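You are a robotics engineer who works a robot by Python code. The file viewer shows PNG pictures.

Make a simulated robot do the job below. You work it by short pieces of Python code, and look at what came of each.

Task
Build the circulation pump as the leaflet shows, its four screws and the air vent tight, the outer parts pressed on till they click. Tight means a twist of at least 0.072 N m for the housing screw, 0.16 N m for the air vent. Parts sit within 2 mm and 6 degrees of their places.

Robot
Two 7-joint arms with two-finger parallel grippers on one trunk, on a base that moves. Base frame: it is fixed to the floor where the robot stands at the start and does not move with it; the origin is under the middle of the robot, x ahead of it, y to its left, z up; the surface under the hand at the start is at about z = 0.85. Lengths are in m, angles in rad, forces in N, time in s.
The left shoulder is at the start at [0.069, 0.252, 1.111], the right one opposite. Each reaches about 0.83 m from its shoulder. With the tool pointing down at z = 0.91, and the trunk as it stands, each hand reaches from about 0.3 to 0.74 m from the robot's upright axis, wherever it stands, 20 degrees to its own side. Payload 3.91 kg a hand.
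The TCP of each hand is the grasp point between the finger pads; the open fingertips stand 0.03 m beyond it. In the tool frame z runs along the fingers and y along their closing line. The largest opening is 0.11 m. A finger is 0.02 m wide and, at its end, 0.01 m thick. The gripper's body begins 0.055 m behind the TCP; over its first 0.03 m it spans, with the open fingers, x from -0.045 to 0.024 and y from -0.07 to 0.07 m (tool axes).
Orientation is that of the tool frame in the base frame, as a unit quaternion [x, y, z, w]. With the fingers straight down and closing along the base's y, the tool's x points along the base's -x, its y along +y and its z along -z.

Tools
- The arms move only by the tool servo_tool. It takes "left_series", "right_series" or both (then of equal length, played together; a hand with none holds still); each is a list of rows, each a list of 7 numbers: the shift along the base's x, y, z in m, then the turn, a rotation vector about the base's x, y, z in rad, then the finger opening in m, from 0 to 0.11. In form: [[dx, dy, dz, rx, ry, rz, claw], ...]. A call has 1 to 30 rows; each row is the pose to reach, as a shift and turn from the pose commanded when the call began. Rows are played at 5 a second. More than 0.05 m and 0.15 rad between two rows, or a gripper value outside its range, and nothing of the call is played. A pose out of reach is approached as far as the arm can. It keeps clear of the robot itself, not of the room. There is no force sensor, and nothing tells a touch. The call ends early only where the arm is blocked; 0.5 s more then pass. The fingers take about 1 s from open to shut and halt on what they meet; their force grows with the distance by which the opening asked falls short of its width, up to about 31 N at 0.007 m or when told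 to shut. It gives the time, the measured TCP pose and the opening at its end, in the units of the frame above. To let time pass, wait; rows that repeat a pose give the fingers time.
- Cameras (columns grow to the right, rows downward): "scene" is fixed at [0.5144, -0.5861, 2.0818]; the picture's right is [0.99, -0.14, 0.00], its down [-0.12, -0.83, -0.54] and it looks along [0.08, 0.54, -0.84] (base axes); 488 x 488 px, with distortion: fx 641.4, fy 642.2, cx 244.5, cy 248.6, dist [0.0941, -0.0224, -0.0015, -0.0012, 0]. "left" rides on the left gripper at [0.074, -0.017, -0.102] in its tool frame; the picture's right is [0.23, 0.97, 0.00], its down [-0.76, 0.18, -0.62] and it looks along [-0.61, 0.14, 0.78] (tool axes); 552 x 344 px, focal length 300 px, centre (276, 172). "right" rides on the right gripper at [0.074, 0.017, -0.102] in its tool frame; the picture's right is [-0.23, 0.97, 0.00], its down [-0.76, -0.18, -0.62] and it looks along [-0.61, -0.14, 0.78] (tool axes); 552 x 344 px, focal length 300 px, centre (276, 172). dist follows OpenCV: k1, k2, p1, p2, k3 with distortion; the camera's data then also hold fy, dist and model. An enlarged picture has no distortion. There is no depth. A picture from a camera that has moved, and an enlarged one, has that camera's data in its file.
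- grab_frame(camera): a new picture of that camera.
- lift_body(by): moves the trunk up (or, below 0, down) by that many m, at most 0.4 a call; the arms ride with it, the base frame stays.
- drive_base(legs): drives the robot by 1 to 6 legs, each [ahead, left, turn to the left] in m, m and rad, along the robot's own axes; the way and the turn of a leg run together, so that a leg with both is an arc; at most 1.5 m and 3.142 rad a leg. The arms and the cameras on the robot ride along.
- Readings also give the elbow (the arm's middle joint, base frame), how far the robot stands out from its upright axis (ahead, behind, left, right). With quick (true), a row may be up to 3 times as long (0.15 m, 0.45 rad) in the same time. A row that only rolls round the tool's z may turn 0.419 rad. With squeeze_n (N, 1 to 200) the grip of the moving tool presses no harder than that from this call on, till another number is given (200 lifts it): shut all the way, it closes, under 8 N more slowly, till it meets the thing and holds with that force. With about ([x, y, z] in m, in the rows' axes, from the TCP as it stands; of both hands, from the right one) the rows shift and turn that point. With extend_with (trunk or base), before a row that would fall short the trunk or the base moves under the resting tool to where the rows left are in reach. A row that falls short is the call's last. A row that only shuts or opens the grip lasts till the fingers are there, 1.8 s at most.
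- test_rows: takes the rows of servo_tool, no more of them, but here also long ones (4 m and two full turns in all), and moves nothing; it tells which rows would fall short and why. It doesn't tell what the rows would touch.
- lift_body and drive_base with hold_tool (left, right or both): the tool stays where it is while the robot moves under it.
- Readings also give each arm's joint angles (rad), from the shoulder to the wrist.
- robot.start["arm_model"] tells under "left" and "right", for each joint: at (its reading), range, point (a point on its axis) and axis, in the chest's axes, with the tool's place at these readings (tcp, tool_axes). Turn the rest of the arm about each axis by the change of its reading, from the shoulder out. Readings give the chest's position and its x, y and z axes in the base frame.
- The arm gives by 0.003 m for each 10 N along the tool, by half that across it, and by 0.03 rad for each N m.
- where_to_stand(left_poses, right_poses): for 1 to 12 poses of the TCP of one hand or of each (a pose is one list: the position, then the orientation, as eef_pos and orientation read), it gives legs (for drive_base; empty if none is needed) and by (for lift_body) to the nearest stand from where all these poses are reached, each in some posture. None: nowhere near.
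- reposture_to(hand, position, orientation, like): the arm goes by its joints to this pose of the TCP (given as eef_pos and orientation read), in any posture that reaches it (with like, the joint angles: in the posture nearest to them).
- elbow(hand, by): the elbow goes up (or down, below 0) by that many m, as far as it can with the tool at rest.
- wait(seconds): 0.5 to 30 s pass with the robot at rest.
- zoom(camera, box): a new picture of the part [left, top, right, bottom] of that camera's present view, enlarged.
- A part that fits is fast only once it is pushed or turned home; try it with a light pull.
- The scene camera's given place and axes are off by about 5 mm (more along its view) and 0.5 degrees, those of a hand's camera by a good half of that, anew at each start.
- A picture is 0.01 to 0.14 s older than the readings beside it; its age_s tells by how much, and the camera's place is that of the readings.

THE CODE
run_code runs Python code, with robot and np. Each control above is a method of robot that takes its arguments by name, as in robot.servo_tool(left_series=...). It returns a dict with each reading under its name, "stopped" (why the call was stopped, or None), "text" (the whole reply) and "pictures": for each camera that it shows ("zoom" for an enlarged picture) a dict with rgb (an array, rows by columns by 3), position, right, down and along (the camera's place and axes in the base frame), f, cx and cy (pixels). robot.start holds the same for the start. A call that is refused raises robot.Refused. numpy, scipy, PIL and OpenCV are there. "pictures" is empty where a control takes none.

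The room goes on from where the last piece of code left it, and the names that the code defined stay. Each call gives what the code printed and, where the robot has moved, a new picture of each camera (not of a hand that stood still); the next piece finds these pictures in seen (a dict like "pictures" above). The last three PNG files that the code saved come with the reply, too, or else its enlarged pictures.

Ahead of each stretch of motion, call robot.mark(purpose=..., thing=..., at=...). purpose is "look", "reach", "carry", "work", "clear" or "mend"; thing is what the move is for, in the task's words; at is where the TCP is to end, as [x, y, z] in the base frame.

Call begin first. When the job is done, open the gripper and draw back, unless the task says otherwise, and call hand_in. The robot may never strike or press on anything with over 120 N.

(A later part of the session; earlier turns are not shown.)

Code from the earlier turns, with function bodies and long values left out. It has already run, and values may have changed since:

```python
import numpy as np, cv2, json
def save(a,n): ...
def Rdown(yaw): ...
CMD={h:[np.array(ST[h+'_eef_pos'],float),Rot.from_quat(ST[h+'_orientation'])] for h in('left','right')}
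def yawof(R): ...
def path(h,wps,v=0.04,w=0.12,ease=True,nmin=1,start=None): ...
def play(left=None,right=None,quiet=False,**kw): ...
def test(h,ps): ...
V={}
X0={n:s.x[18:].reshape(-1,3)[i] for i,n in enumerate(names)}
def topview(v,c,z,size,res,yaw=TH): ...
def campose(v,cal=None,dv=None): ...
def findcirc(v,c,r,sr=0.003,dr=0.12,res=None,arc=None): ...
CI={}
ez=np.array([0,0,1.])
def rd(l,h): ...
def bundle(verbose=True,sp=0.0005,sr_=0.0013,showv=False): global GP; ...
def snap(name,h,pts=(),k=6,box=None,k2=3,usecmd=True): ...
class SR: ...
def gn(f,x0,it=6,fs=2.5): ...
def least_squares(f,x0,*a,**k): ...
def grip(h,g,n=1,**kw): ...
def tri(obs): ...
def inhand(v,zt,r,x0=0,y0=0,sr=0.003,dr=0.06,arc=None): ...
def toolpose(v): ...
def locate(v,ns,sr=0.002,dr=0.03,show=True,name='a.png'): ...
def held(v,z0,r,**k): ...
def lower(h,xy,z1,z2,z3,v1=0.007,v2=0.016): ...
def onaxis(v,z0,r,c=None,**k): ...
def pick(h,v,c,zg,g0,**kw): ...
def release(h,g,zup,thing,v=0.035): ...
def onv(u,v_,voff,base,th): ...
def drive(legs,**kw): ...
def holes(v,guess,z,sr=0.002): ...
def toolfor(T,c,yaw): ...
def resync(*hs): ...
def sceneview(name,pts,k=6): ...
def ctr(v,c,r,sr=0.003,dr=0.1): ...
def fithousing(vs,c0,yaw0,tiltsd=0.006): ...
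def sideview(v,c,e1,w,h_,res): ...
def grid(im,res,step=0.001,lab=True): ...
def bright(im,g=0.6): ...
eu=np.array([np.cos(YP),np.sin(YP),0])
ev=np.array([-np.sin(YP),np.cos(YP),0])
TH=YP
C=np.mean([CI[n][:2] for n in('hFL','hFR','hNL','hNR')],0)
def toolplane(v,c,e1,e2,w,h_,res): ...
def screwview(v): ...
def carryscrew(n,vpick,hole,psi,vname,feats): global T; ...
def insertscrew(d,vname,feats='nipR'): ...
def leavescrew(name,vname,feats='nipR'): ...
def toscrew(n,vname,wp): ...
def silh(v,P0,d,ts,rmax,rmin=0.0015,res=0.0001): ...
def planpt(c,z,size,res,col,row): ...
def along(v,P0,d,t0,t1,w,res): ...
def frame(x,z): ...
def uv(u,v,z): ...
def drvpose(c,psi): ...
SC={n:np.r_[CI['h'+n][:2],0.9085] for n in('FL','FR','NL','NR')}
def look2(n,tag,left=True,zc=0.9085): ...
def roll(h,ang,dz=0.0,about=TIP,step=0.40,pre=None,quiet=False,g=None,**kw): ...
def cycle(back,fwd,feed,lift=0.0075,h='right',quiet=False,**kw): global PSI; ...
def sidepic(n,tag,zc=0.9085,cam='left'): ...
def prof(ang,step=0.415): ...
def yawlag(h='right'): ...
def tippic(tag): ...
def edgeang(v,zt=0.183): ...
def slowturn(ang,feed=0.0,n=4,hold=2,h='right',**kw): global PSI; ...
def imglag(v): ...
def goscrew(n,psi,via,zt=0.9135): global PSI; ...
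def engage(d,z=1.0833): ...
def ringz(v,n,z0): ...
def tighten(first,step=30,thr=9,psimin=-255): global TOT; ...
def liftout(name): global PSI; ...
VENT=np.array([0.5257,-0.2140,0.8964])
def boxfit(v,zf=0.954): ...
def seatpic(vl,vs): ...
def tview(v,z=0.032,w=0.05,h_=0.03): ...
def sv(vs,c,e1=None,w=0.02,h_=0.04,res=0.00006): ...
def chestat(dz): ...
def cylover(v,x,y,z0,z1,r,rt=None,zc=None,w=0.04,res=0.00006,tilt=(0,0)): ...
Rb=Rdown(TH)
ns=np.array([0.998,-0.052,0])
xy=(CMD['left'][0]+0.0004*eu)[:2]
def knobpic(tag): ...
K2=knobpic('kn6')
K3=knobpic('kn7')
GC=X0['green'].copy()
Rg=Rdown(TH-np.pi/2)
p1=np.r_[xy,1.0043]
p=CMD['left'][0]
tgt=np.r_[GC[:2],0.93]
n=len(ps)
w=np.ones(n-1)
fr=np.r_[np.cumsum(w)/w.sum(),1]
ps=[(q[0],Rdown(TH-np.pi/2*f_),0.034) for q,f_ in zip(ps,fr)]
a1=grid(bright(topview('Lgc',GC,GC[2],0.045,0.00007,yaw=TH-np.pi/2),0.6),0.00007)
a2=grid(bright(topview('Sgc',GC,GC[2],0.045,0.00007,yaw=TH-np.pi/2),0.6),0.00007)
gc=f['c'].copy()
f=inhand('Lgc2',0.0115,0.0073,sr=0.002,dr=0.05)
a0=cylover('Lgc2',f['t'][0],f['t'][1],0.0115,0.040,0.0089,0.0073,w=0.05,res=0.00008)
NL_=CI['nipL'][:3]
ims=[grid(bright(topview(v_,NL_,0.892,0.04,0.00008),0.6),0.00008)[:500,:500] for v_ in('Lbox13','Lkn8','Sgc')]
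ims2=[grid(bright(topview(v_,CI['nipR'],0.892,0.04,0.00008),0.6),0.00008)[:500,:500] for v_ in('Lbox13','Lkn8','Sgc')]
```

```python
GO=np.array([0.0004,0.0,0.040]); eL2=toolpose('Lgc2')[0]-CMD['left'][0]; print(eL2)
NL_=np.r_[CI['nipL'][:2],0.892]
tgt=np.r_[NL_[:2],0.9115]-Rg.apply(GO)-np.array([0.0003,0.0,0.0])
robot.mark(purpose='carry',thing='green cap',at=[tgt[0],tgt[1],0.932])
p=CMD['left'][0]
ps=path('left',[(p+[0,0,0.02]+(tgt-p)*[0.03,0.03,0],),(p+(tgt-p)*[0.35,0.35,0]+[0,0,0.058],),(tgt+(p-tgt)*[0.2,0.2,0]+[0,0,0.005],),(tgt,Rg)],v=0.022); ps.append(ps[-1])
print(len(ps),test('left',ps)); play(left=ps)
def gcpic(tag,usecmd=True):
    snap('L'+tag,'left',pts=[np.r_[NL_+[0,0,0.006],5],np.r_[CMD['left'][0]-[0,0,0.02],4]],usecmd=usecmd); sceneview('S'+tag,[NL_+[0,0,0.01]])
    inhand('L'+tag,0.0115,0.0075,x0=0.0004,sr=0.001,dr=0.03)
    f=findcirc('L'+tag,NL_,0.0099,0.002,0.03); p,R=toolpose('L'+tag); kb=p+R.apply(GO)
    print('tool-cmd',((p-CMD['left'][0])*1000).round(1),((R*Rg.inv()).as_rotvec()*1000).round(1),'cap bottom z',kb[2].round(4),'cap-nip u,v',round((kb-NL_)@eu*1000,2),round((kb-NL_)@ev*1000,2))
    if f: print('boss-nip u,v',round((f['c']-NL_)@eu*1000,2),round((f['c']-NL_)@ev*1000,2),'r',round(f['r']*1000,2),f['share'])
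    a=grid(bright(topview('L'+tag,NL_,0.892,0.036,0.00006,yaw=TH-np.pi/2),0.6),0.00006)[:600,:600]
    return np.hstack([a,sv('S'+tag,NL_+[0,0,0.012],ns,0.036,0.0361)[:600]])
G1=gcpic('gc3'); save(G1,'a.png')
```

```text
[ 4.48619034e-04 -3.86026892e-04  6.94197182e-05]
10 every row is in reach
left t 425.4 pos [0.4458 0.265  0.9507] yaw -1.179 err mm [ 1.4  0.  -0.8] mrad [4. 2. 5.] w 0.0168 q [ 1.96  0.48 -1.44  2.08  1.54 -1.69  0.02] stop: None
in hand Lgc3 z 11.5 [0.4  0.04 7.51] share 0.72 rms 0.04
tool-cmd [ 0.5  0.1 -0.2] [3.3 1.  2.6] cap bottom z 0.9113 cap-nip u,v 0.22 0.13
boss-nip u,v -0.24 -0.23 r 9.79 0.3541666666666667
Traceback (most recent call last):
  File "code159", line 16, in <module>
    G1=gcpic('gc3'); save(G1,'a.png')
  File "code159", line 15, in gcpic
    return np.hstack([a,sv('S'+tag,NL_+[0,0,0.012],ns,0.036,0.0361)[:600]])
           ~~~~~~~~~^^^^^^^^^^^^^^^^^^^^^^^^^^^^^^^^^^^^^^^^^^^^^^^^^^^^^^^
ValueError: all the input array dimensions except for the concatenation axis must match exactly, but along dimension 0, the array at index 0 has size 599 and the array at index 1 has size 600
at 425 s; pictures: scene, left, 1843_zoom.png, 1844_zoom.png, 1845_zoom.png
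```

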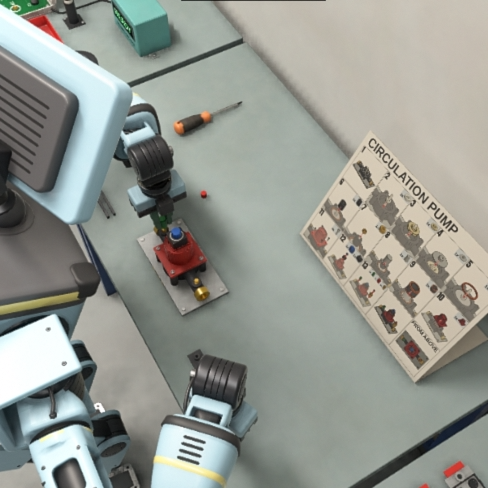

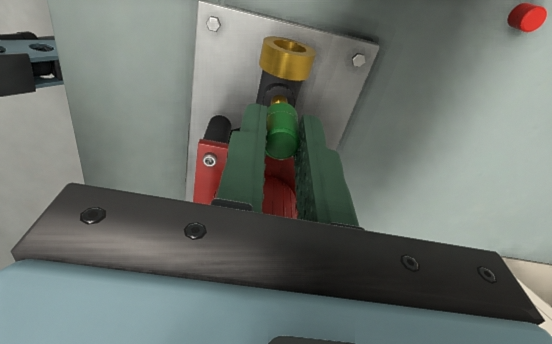

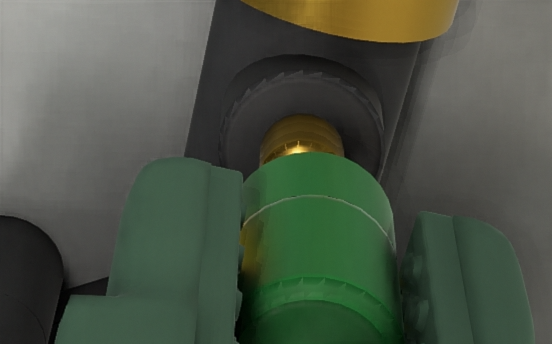

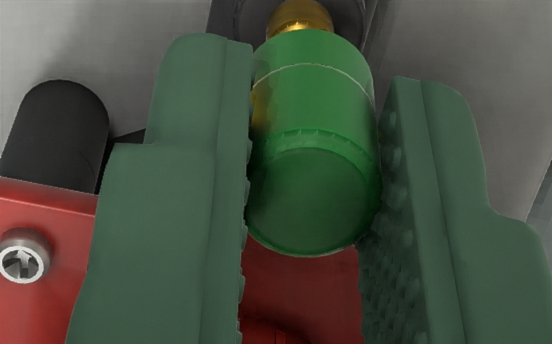

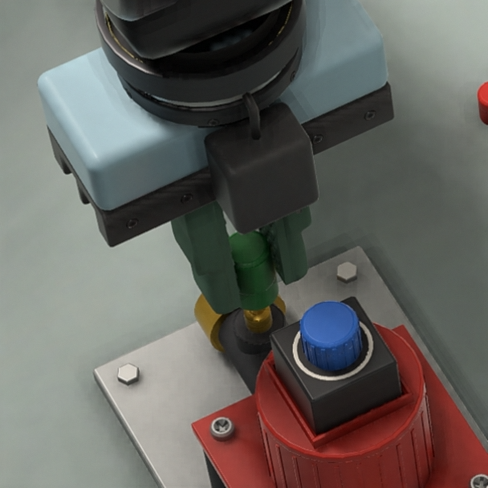

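```python
def hs(*ims):
    h_=min(i.shape[0] for i in ims); return np.hstack([i[:h_] for i in ims])
def gcpic(tag,usecmd=True):
    snap('L'+tag,'left',pts=[np.r_[NL_+[0,0,0.006],5],np.r_[CMD['left'][0]-[0,0,0.02],4]],usecmd=usecmd); sceneview('S'+tag,[NL_+[0,0,0.01]])
    inhand('L'+tag,0.0115,0.0075,x0=0.0004,sr=0.001,dr=0.03)
    p,R=toolpose('L'+tag); kb=p+R.apply(GO)
    print('tool-cmd',((p-CMD['left'][0])*1000).round(1),((R*Rg.inv()).as_rotvec()*1000).round(1),'cap bottom z',kb[2].round(4),'cap-nip u,v',round((kb-NL_)@eu*1000,2),round((kb-NL_)@ev*1000,2))
    a=grid(bright(topview('L'+tag,NL_,0.892,0.036,0.00006,yaw=TH-np.pi/2),0.6),0.00006)
    return hs(a,sv('S'+tag,NL_+[0,0,0.012],ns,0.036,0.0361))
G1=gcpic('gc3'); save(G1,'a.png')
f=findcirc('Lgc3',NL_,0.00475,0.001,0.04,arc=(TH+np.pi/2-1.2,TH+np.pi/2+1.2)); print((f['c']-NL_)@eu*1000,(f['c']-NL_)@ev*1000,f['r'],f['share'])
```

```text
in hand Lgc3 z 11.5 [0.41 0.05 7.51] share 0.64 rms 0.03
tool-cmd [ 0.5  0.1 -0.2] [3.3 1.  2.6] cap bottom z 0.9113 cap-nip u,v 0.22 0.13
-0.30559293045094554 -0.6410303805226858 0.00497311662578061 0.9166666666666666
at 425 s; pictures: a.png
```

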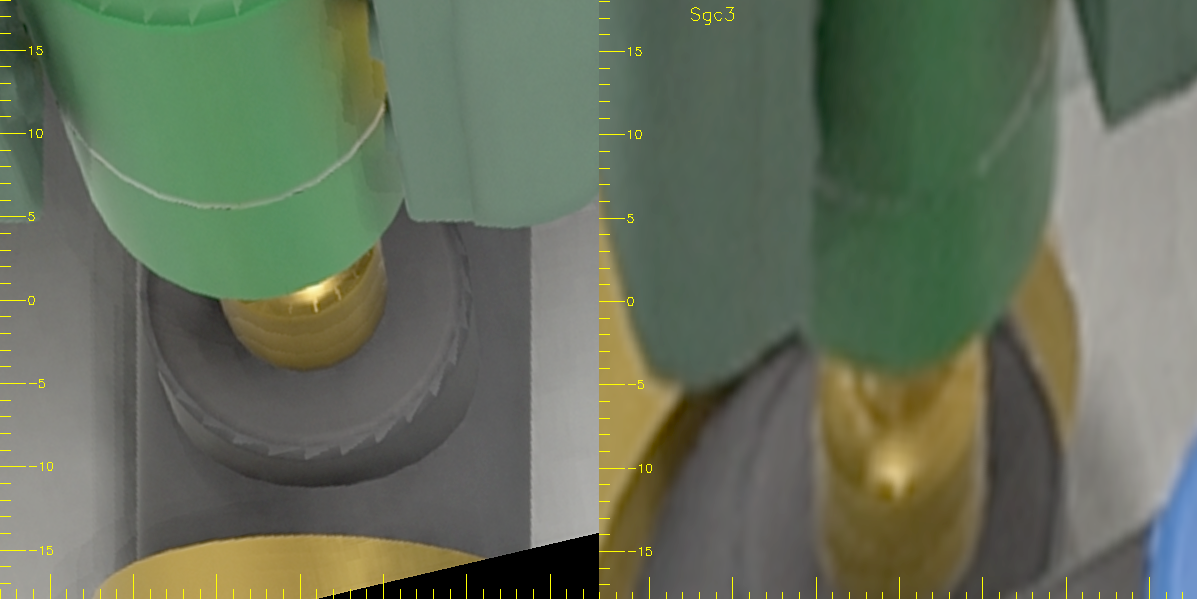

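```python
xy=(CMD['left'][0]-0.0005*eu-0.00045*ev)[:2]
ps=[(np.r_[xy,z],Rg,0.0) for z in(0.9475,0.9435,0.9408,0.938,0.935,0.9328,0.9328)]
play(left=ps); yawlag('left')
G2=gcpic('gc4',False); save(G2,'a.png')
```

```text
left t 426.9 pos [0.445  0.2646 0.9325] yaw -1.179 err mm [ 0.9  0.2 -0.3] mrad [4. 2. 5.] w 0.0168 q [ 1.92  0.48 -1.47  2.08  1.5  -1.67  0.01] stop: None
  psi 0 yaw lag mrad [5.9 4.9 2.7] mean 4.5 | z above cmd -0.4 w 0.0168
in hand Lgc4 z 11.5 [ 0.13 -0.08  7.77] share 0.52 rms 0.04
tool-cmd [ 0.6  0.2 -0.3] [5.4 2.9 5.4] cap bottom z 0.8925 cap-nip u,v -0.14 -0.12
at 427 s; pictures: scene, left, a.png
```

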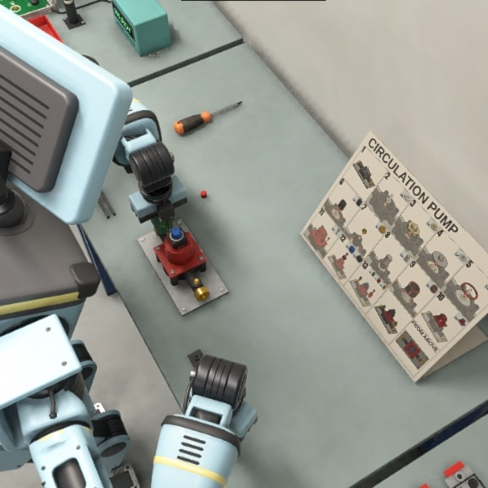

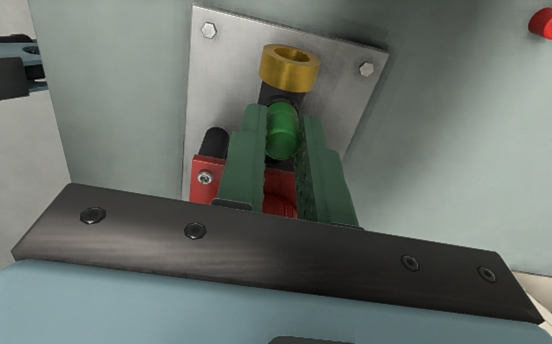

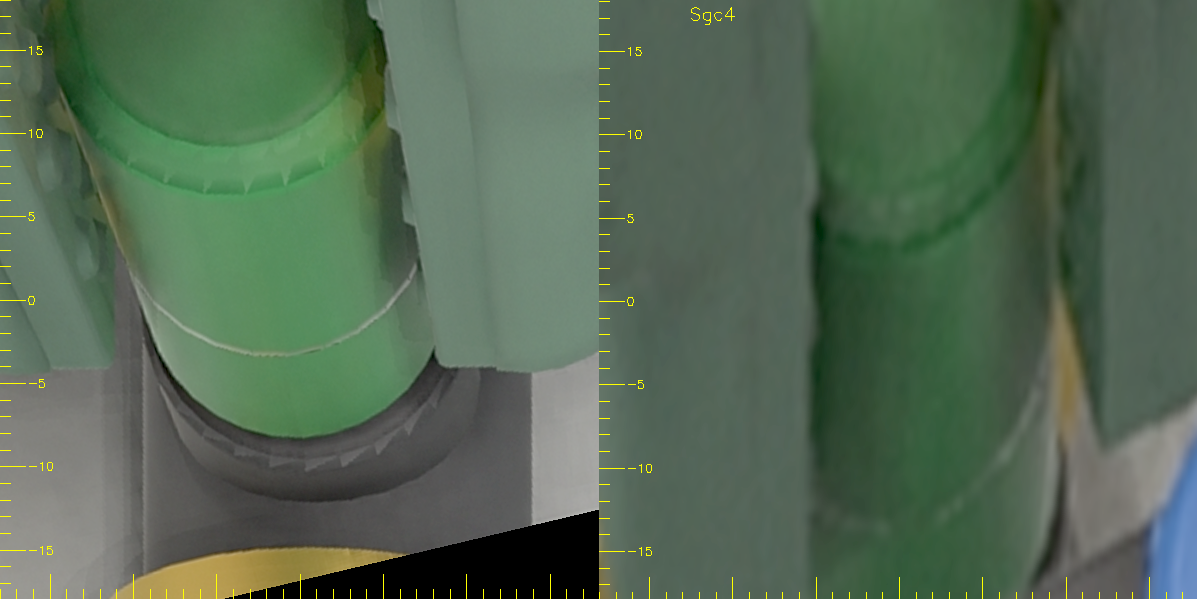

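```python
robot.mark(purpose='work',thing='green cap',at=[xy[0],xy[1],0.931])
ps=[(np.r_[xy,z],Rg,0.0) for z in(0.930,0.9272,0.925,0.925)]
play(left=ps); yawlag('left')
G3=gcpic('gc5',False); save(hs(G2[:,150:],G3[:,150:]),'a.png')
```

```text
left t 427.8 pos [0.4453 0.2648 0.931 ] yaw -1.179 err mm [1.2 0.4 6. ] mrad [6. 1. 5.] w 0.0168 q [ 1.92  0.48 -1.47  2.08  1.49 -1.67  0.01] stop: None
  psi 0 yaw lag mrad [4.2 4.9 3.4] mean 4.2 | z above cmd 6.2 w 0.0168
in hand Lgc5 z 11.5 [0.13 0.08 7.74] share 0.44 rms 0.03
tool-cmd [1.1 0.2 6.4] [5.4 1.4 4.6] cap bottom z 0.8914 cap-nip u,v 0.33 -0.33
at 428 s; pictures: scene
```

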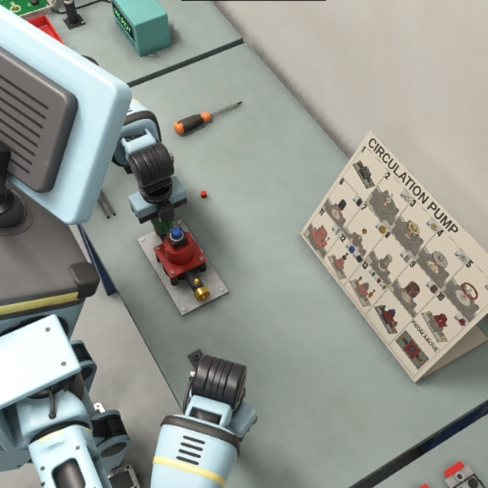

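```python
ps=[(np.r_[xy,z],Rg,0.0) for z in(0.929,0.932,0.9337,0.9337)]
play(left=ps); yawlag('left')
G4=gcpic('gc6',False); im=np.ascontiguousarray(hs(G2[:,600:],G3[:,600:],G4[:,600:])); print(im.shape,im.dtype); save(im,'a.png')
save(np.ascontiguousarray(hs(G2[:,:600],G3[:,:600],G4[:,:600])),'b.png')
```

```text
left t 428.7 pos [0.4453 0.2647 0.931 ] yaw -1.179 err mm [ 1.2  0.3 -2.7] mrad [5. 4. 5.] w 0.0168 q [ 1.92  0.48 -1.46  2.08  1.5  -1.68  0.02] stop: None
  psi 0 yaw lag mrad [5.  4.9 4.2] mean 4.7 | z above cmd -2.5 w 0.0168
in hand Lgc6 z 11.5 [0.36 0.14 7.53] share 0.68 rms 0.03
tool-cmd [ 1.1  0.1 -2.4] [5.6 3.9 4.9] cap bottom z 0.8913 cap-nip u,v 0.24 -0.37
(599, 1791, 3) uint8
at 429 s; pictures: scene, a.png, b.png
```

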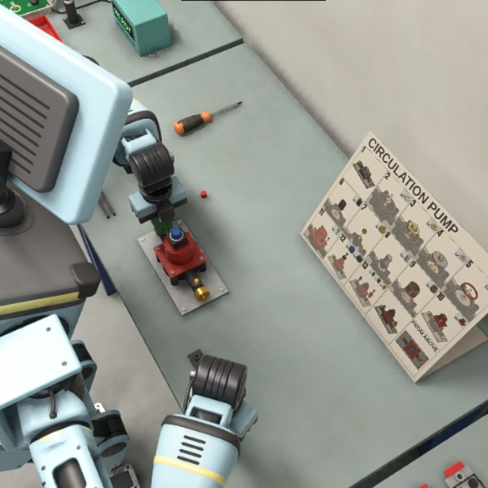

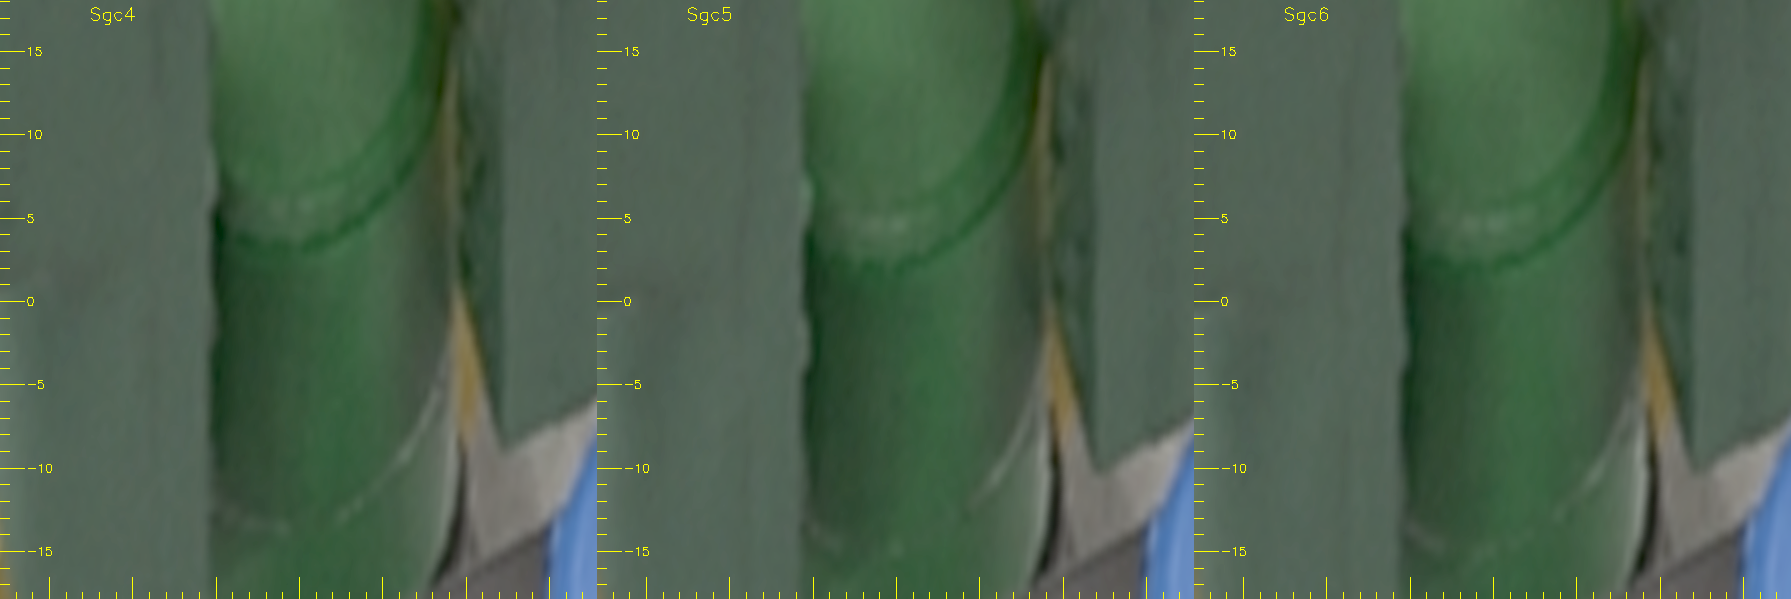

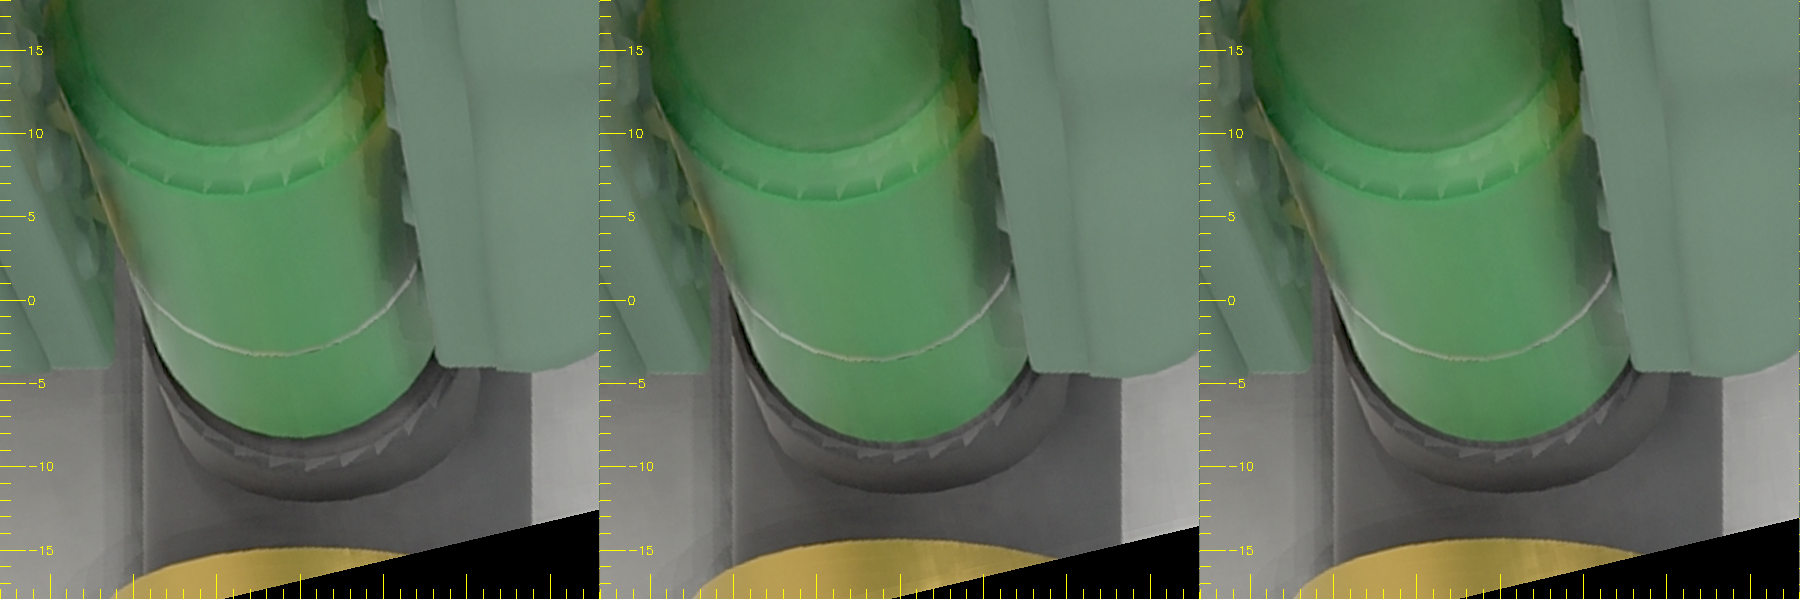

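```python
snap('Rv','right',pts=[np.r_[VENT-[0,0,0.02],5]]); sceneview('Sv',[VENT-[0,0,0.02]])
YV=yawof(CMD['right'][1]); print(YV-TH)
o=campose('Rv')[0]; nn=np.cross(VENT-o,ez); nn/=np.linalg.norm(nn)
a1=grid(bright(topview('Rv',VENT,0.889,0.05,0.00007,yaw=YV),0.6),0.00007)
a2=grid(bright(sideview('Rv',VENT-[0,0,0.03],nn,0.05,0.08,0.00011),0.6),0.00011)
save(hs(a1,a2),'a.png')
print([(k,v) for k,v in CI.items() if 'v' in k])
print([k for k in V if k.startswith('Ls')][:40])
```

```text
0.4025918330375836
[]
['Ls1', 'Ls2', 'Ls3', 'Ls4', 'Ls50', 'Ls51', 'Ls60', 'Ls61', 'Ls62', 'Ls70', 'Ls71', 'Ls72', 'Ls73', 'Ls74', 'Ls76', 'Ls10', 'Ls11', 'Ls12', 'Ls130', 'Ls131', 'Ls14', 'Ls15', 'Ls20', 'Ls21', 'Ls220', 'Ls222', 'Ls224', 'Ls24', 'Ls30', 'Lsfr2', 'Lsfr2s', 'Lsfr3', 'Lsfr3s', 'Lsfr40', 'Lsfr42', 'Lsfr44', 'Lsfr5']
at 429 s; pictures: a.png
```

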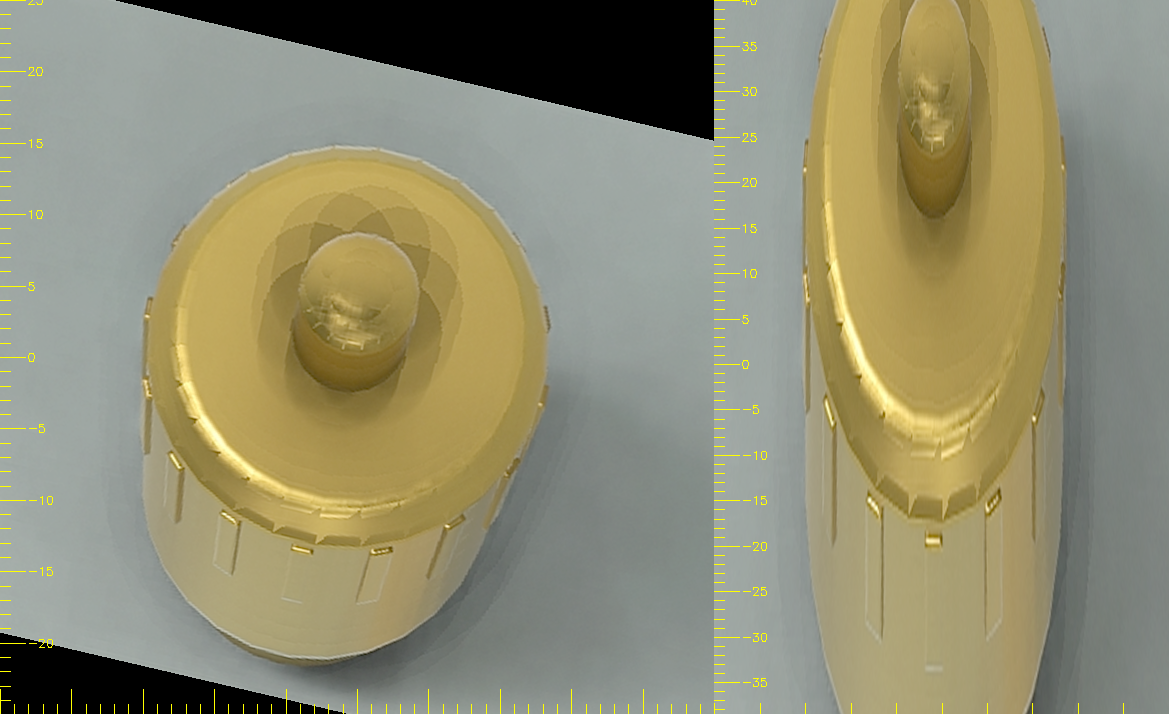

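```python
ims=[]
for v_ in('S','Lhb','Lhb2'):
    o=campose(v_)[0]; nn=np.cross(VENT-o,ez); nn/=np.linalg.norm(nn)
    print(v_,o,np.degrees(np.arctan2(o[2]-0.88,np.linalg.norm((o-VENT)[:2]))))
    ims.append(grid(bright(sideview(v_,np.r_[VENT[:2],0.87],nn,0.04,0.08,0.0001),0.7),0.0001))
ims.append(grid(bright(topview('S',VENT,0.889,0.05,0.0000625,yaw=YV),0.6),0.0000625))
save(hs(*ims),'a.png')
```

```text
S [ 0.51620751 -0.58326387  2.08410236] 72.94541044758184
Lhb [0.4221359  0.49736413 1.13555388] 19.570156575683008
Lhb2 [0.45091867 0.42780579 1.13614254] 21.62410801758556
at 429 s; pictures: a.png
```

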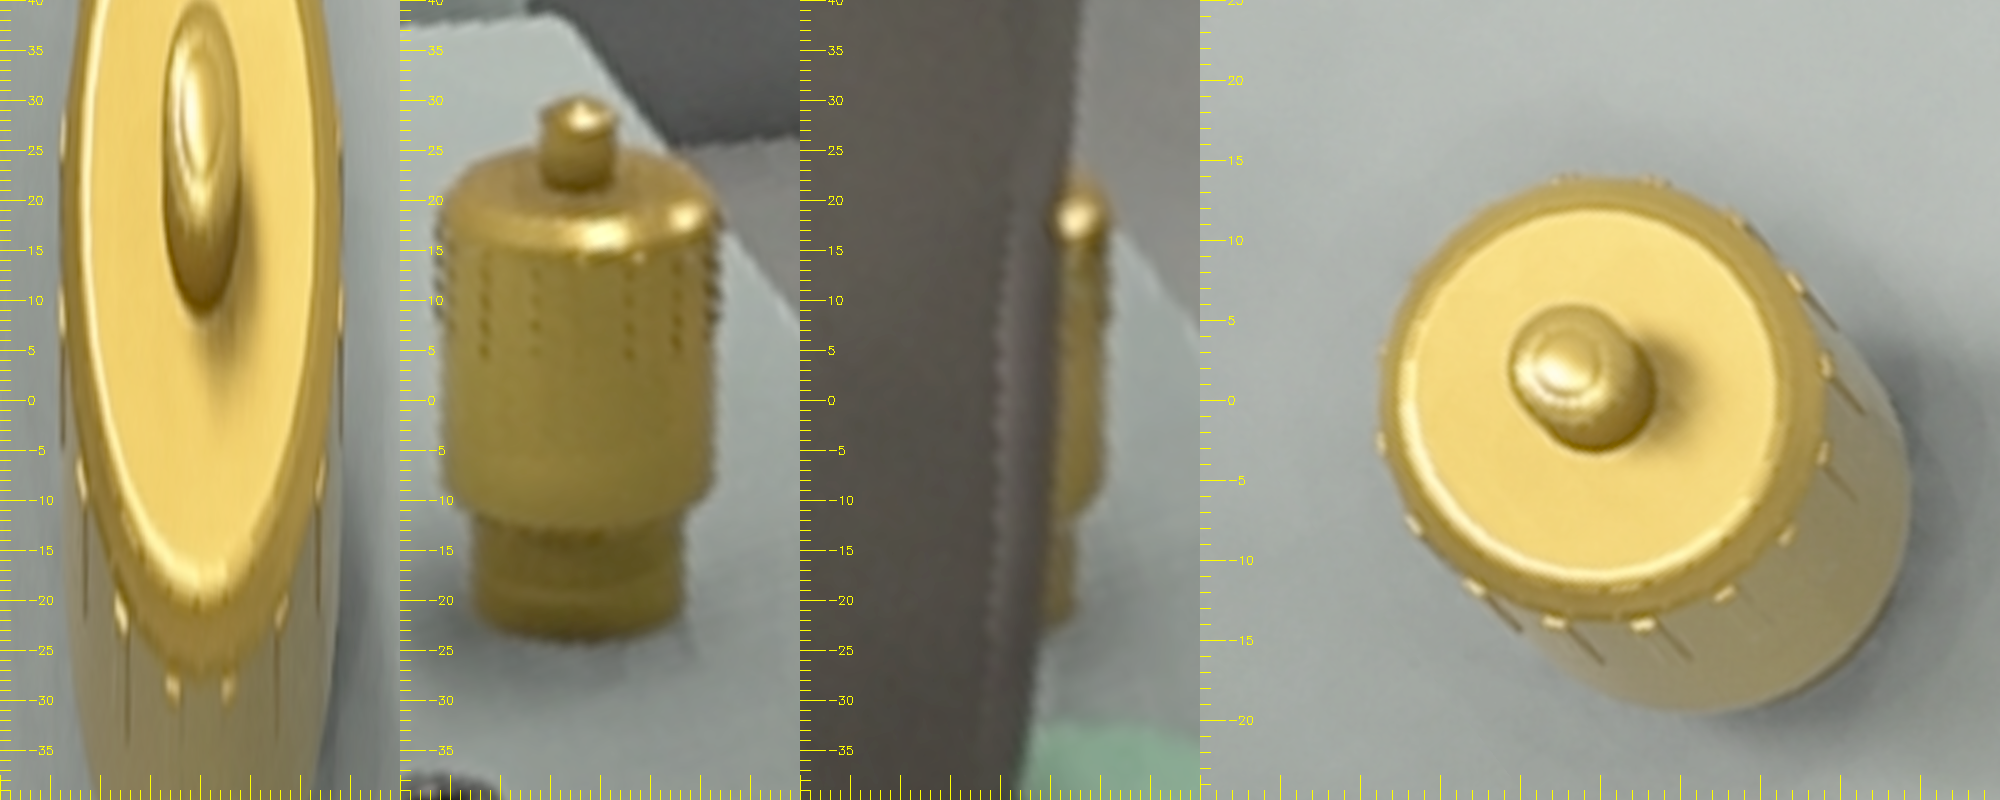

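```python
f=findcirc('Rv',np.r_[VENT[:2],0.8915],0.0120,0.002,0.04); print(f['c'],f['r'],f['share']); vc=f['c'].copy()
f2=findcirc('S',np.r_[VENT[:2],0.8915],0.0120,0.002,0.04); print(f2['c'],f2['r'],f2['share'])
eR2=toolpose('Rv')[0]-CMD['right'][0]; print(eR2)
RC=X0['red'].copy()
robot.mark(purpose='clear',thing='green cap',at=[xy[0],xy[1],0.965])
p1=np.r_[xy,0.9315]; ps=[(p1,Rg,0.021),(p1,Rg,0.030)]
ps+=path('left',[(np.r_[xy,0.964],)],v=0.017,ease=False,start=ps[-1])
play(left=ps,quiet=True)
robot.mark(purpose='reach',thing='air vent',at=[vc[0],vc[1],0.9035])
p=CMD['left'][0]; tgt=np.r_[RC[:2],0.915]
psL=path('left',[(p+(tgt-p)*[0.3,0.3,0]+[0,0,0.002],),(tgt+(p-tgt)*[0.12,0.12,0]+[0,0,0.014],),(tgt,)],v=0.03); psL.append(psL[-1])
psR=path('right',[(np.r_[vc[:2]-eR2[:2],0.9035],Rdown(YV),0.044)],v=0.014,nmin=len(psL)-1)
print(test('left',psL),test('right',psR))
play(left=psL,right=psR)
p,R=CMD['right']; play(right=[(p,R,0.0)])
snap('Rv2','right',pts=[np.r_[vc-[0,0,0.015],3]])
f=inhand('Rv2',0.012,0.0120,sr=0.002,dr=0.04)
save(cylover('Rv2',f['t'][0],f['t'][1],0.012,0.042,0.0138,f['t'][2],w=0.06,res=0.00008),'a.png')
```

```text
[ 0.52559573 -0.21311335  0.8915    ] 0.011999055822333099 0.6979166666666666
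[ 0.52540421 -0.21419691  0.8915    ] 0.011612027069670546 0.75
[-1.50138282e-04 -4.18121366e-04 -7.13330438e-05]
every row is in reach every row is in reach
left t 431.9 pos [0.5445 0.3834 0.9146] yaw -1.182 err mm [ 0.  -0.3 -0.4] mrad [7. 3. 2.] w 0.0297 q [ 1.93  0.55 -1.47  1.63  1.47 -1.62 -0.5 ] stop: None
right t 431.9 pos [ 0.5245 -0.214   0.9028] yaw 0.790 err mm [-1.2 -1.3 -0.7] mrad [-4.  0.  1.] w 0.0439 q [ 1.83  1.71 -1.5   2.46 -1.68  1.45 -2.78] stop: None
right t 432.7 pos [ 0.5246 -0.2139  0.9028] yaw 0.790 err mm [-1.1 -1.2 -0.7] mrad [-4.  0.  1.] w 0.0269 q [ 1.83  1.71 -1.5   2.46 -1.68  1.45 -2.78] stop: None
in hand Rv2 z 12.0 [-0.3  -0.11 12.08] share 0.83 rms 0.05
at 433 s; pictures: scene, right, left, a.png
```

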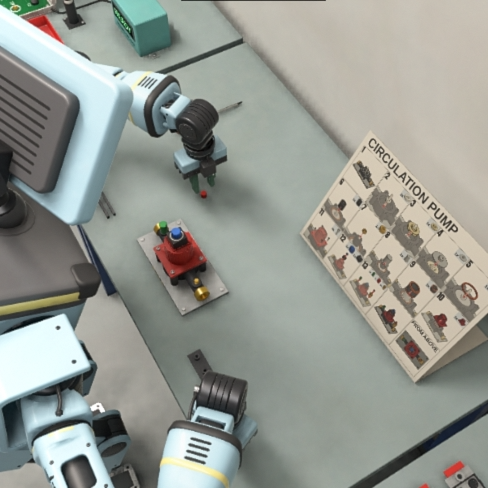

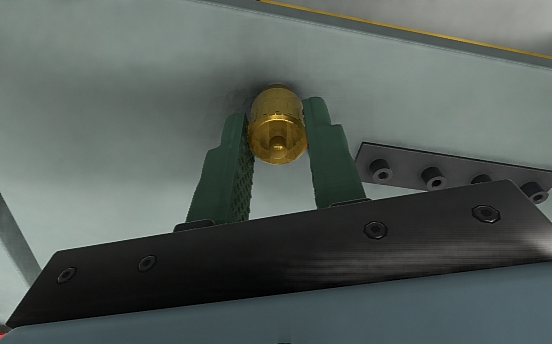

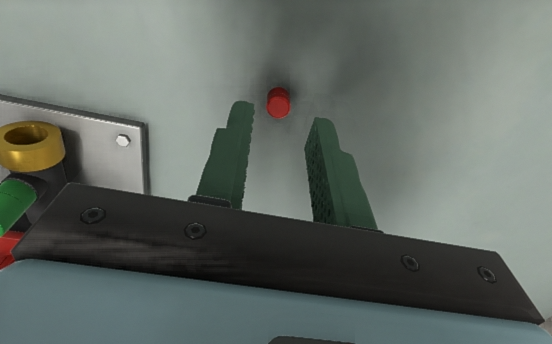

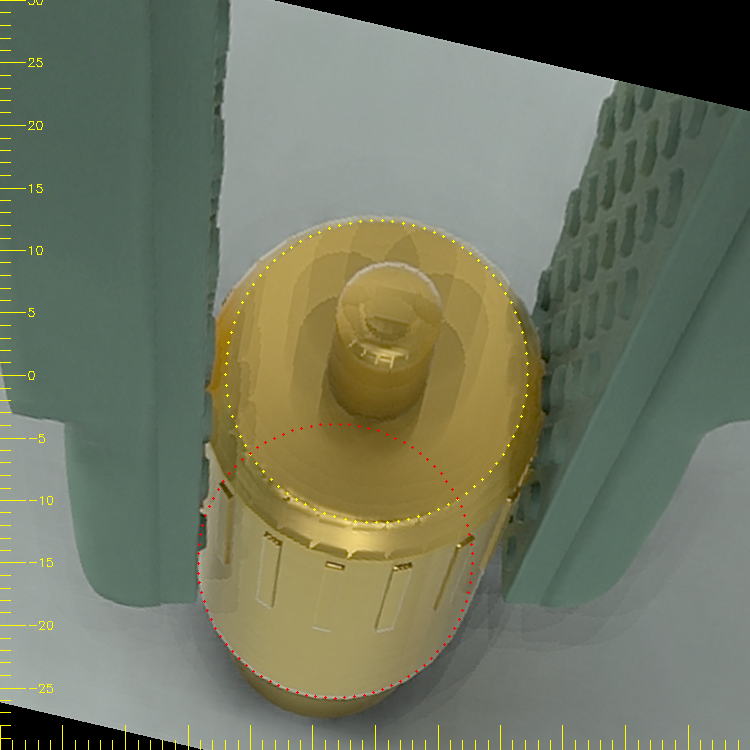

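```python
VO=np.array([-0.0003,-0.0001,0.0543]); NR_=np.r_[CI['nipR'][:2],0.8917]
for v_ in('Lbox13','Lkn8'):
    f=findcirc(v_,np.r_[NR_[:2],0.9015],0.0040,0.002,0.04); print(v_,f['c'],f['r'])
PS0=np.radians(68); Rv=Rdown(TH+PS0)
tgt=np.r_[0.5038,0.1208,0.9115]-Rv.apply(VO)-np.array([-0.0004,-0.0005,0])
robot.mark(purpose='carry',thing='air vent',at=[tgt[0],tgt[1],0.950])
p,R0=CMD['right']
ps=path('right',[(p+[0,0,0.022]+(tgt-p)*[0.02,0.02,0],),(p+(tgt-p)*[0.2,0.2,0]+[0,0,0.048],),(tgt+(p-tgt)*[0.25,0.25,0]+[0,0,0.004],),(tgt+(p-tgt)*[0.05,0.05,0]+[0,0,0.003],),(tgt,)],v=0.026)
n=len(ps); y0=yawof(R0)
ps=[(q[0],Rdown(y0+(TH+PS0-y0)*np.clip((i-2)/(n-4),0,1)),0.0) for i,q in enumerate(ps)]; ps.append(ps[-1])
print(n,test('right',ps))
```

```text
Lbox13 [0.50380005 0.12146729 0.9015    ] 0.003960025810182243
Lkn8 [0.50389024 0.12036644 0.9015    ] 0.003972330769578942
15 every row is in reach
at 433 s; pictures: scene
```

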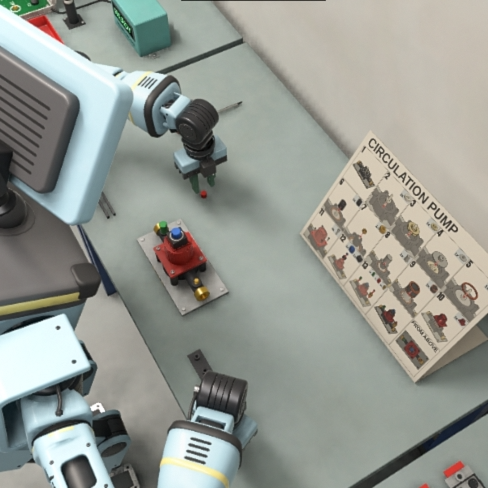

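```python
play(right=ps); PSI=PS0; NR_=np.array([0.5038,0.1208,0.8917])
def ventpic(tag,usecmd=True):
    p,R=CMD['right']; yw=yawof(R)
    snap('R'+tag,'right',pts=[np.r_[NR_+[0,0,0.004],5],np.r_[p-[0,0,0.02],3.5]],usecmd=usecmd); sceneview('S'+tag,[NR_+[0,0,0.01]])
    inhand('R'+tag,0.012,0.01205,x0=-0.0003,sr=0.0015,dr=0.03)
    pp,RR_=toolpose('R'+tag); kb=pp+RR_.apply(VO)
    print('tool-cmd',((pp-p)*1000).round(1),((RR_*R.inv()).as_rotvec()*1000).round(1),'vent bottom z',kb[2].round(4),'vent-nip u,v',round((kb-NR_)@eu*1000,2),round((kb-NR_)@ev*1000,2))
    a=grid(bright(topview('R'+tag,NR_,NR_[2],0.036,0.00006,yaw=yw),0.6),0.00006)
    return hs(a,sv('S'+tag,NR_+[0,0,0.002],np.array([1,0.016,0]),0.036,0.0501,0.000083))
W1=ventpic('v3'); save(W1,'a.png')
yw=TH+PSI
for r_ in(0.005,0.0108):
    f=findcirc('Rv3',NR_,r_,0.001,0.04,arc=(yw+np.pi-1.2,yw+np.pi+1.2)); print((f['c']-NR_)@eu*1000,(f['c']-NR_)@ev*1000,f['r'],f['share'])
```

```text
right t 436.2 pos [0.5037 0.1195 0.9652] yaw 1.569 err mm [-0.4 -1.5 -0.6] mrad [-1.  1. -4.] w 0.0269 q [ 2.    0.5  -1.45  2.09 -1.55  1.68 -2.74] stop: None
in hand Rv3 z 12.0 [-0.28 -0.14 12.05] share 0.70 rms 0.04
tool-cmd [-0.  -0.6 -0. ] [-0.5  0.7 -2.4] vent bottom z 0.9115 vent-nip u,v 0.27 -0.26
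1.9410584903710448 2.012584475362123 0.006207850224322138 0.28125
0.7160369146731319 0.5160462105644313 0.010638349586283936 0.5104166666666666
at 436 s; pictures: scene, right, a.png
```

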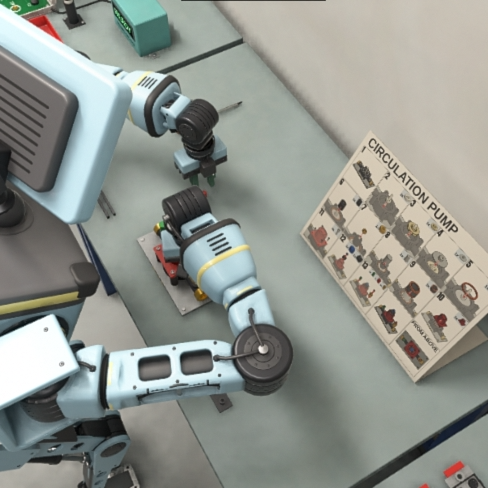

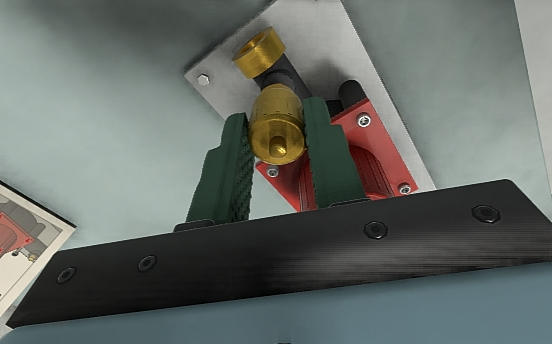

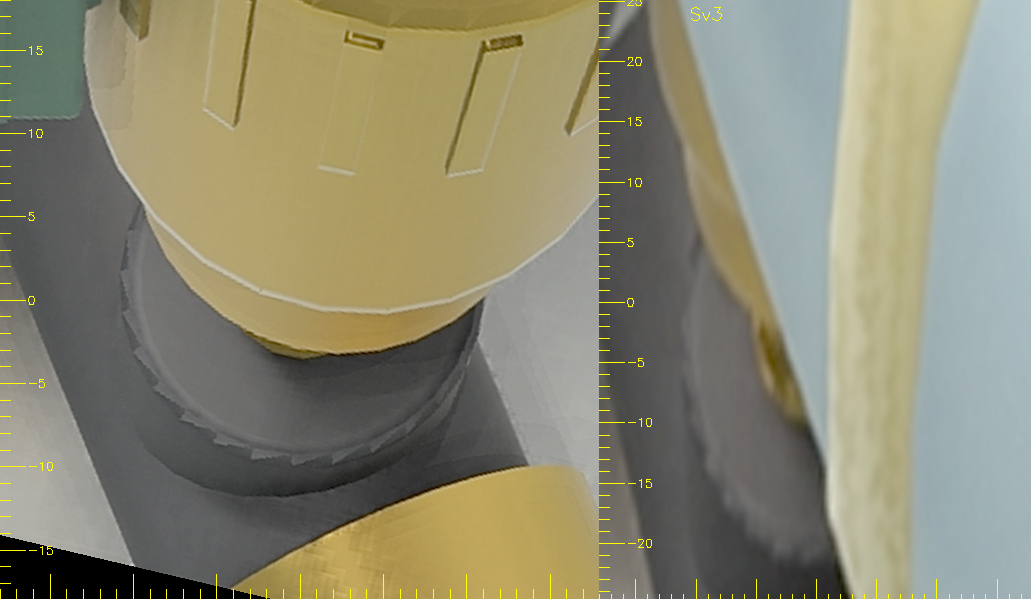

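```python
print({k:(v*1000).round(1) for k,v in CI.items() if k[0] in 'bh' and len(k)==3})
pts=[np.r_[SC[n][:2],0.905,6] for n in('NR','FR','NL')]+[np.r_[CI[n][:3],6] for n in CI if n in('bFR','bNR')]+[np.r_[NR_,6]]
snap('Rv4','right',pts=pts)
ims=[]
for n in('NR','FR','NL'):
    ims.append(np.vstack([grid(bright(topview(v_,SC[n],0.905,0.015,0.00005),0.8),0.00005)[:299,:299] for v_ in('Rv4','Sbox')]))
for n in('bFR',):
    ims.append(np.vstack([grid(bright(topview(v_,CI[n],CI[n][2],0.015,0.00005),0.8),0.00005)[:299,:299] for v_ in('Rv4','S')]))
save(hs(*ims),'a.png')
```

```text
{'hFR': array([519.7, 173.8, 894.5,   8.5]), 'bFR': array([556.9, 114.4, 859.9,   3.7]), 'hFL': array([493.2, 238.7, 894.5,   8.5]), 'bFL': array([478.4, 307.3, 859.9,   3.8]), 'hNR': array([454.9, 147.5, 894.5,   8.5]), 'bNR': array([469.8,  78.9, 859.9,   3.7]), 'hNL': array([428.4, 212.3, 894.5,   8.5]), 'bNL': array([391.2, 271.7, 859.8,   3.7])}
at 436 s; pictures: a.png
```

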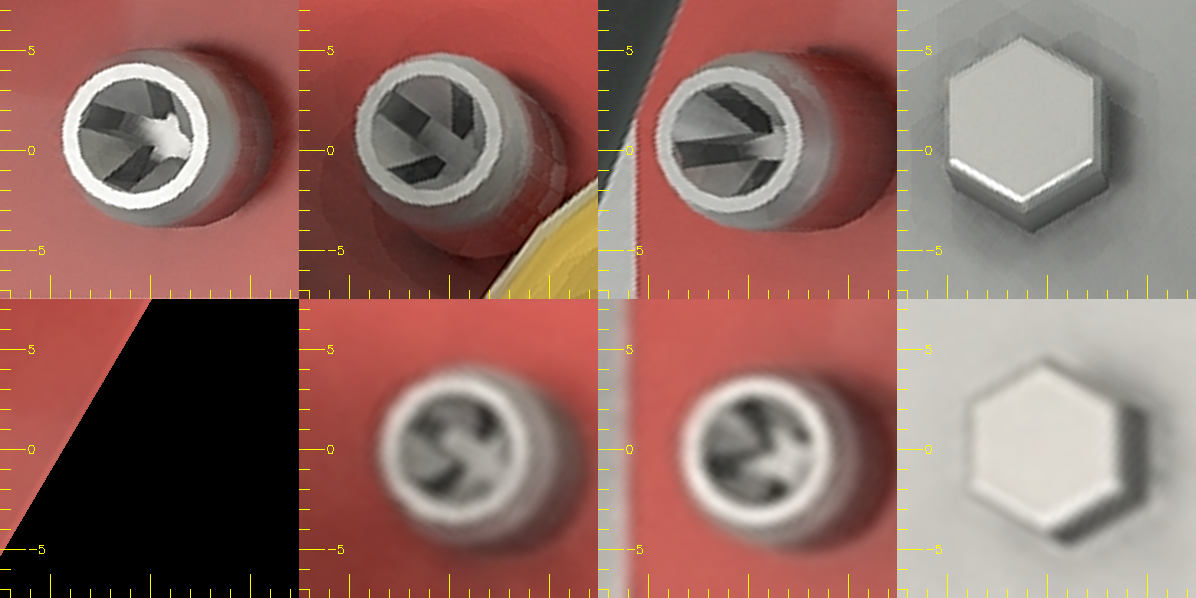

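```python
xyv=(CMD['right'][0]+0.0006*eu+0.0012*ev)[:2]
ps=[(np.r_[xyv,z],Rv,0.0) for z in(0.962,0.958,0.9555,0.9535,0.9515,0.950,0.950)]
play(right=ps); yawlag()
def screwz(v):
    """camera offset from the screw heads and bolts in view"""
    pass
W2=ventpic('v5',False); save(W2,'a.png')
```

```text
right t 437.7 pos [0.5029 0.1216 0.9509] yaw 1.569 err mm [-1.3 -0.7  0.9] mrad [-1.  4. -4.] w 0.0269 q [ 1.98  0.5  -1.47  2.08 -1.59  1.66 -2.74] stop: None
  psi 68 yaw lag mrad [-7.3 -4.  -4.2] mean -5.1 | z above cmd -0.0 w 0.0269
in hand Rv5 z 12.0 [-0.24 -0.13 12.04] share 0.69 rms 0.04
tool-cmd [-1.2 -1.1  0.4] [-2.2  4.7 -5.6] vent bottom z 0.8961 vent-nip u,v -0.64 0.9
at 438 s; pictures: scene, right, a.png
```

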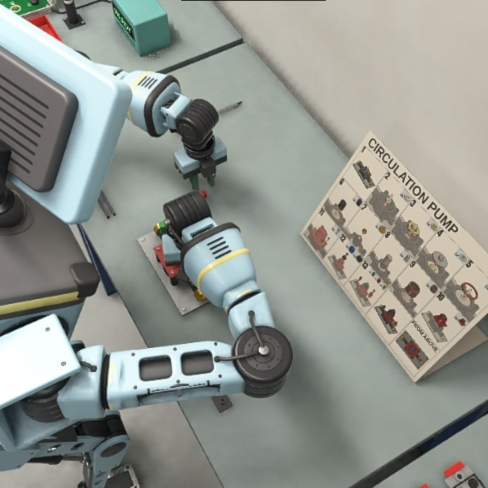

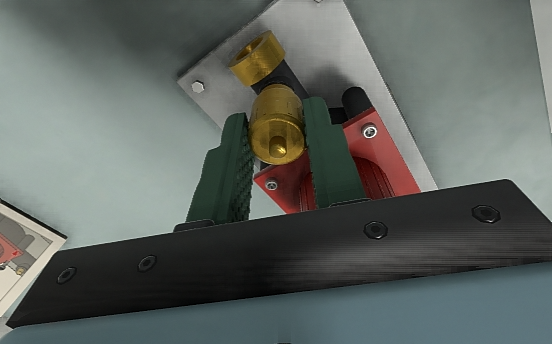

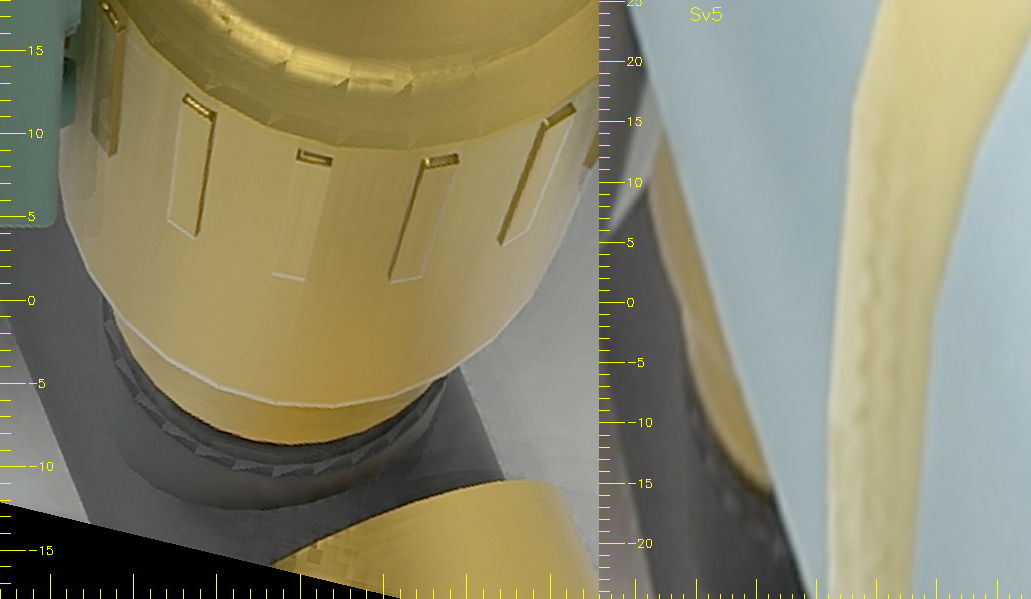

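```python
robot.mark(purpose='work',thing='air vent',at=[xyv[0],xyv[1],0.946])
ps=[(np.r_[xyv,z],Rv,0.0) for z in(0.9485,0.947,0.947)]
play(right=ps); yawlag()
def gappic(tag):
    p,R=CMD['right']; v='R'+tag
    snap(v,'right',pts=[np.r_[NR_+[0,0,0.004],6]],usecmd=False)
    im=grid(bright(toolplane(v,[0.008,0,0.0543],[0,-1,0],[1,0,0],0.024,0.016,0.00004),0.6),0.00004).copy(); cv2.putText(im,tag,(150,20),0,0.6,(255,0,0),2); return im
im0=grid(bright(toolplane('Rv5',[0.008,0,0.0543],[0,-1,0],[1,0,0],0.024,0.016,0.00004),0.6),0.00004)
GP1=gappic('v6'); sceneview('Sv6',[NR_+[0,0,0.01]])
save(hs(im0,GP1),'a.png'); save(hs(*[sv(v_,NR_+[-0.006,0,-0.004],np.array([1,0.016,0]),0.02,0.04) for v_ in('Sv5','Sv6')]),'b.png')
```

```text
right t 438.4 pos [0.5029 0.1216 0.9509] yaw 1.569 err mm [-1.3 -0.7  3.9] mrad [-1.  4. -4.] w 0.0269 q [ 1.98  0.5  -1.47  2.08 -1.59  1.66 -2.74] stop: None
  psi 68 yaw lag mrad [-7.3 -4.  -5.3] mean -5.5 | z above cmd 3.0 w 0.0269
at 438 s; pictures: scene, a.png, b.png
```

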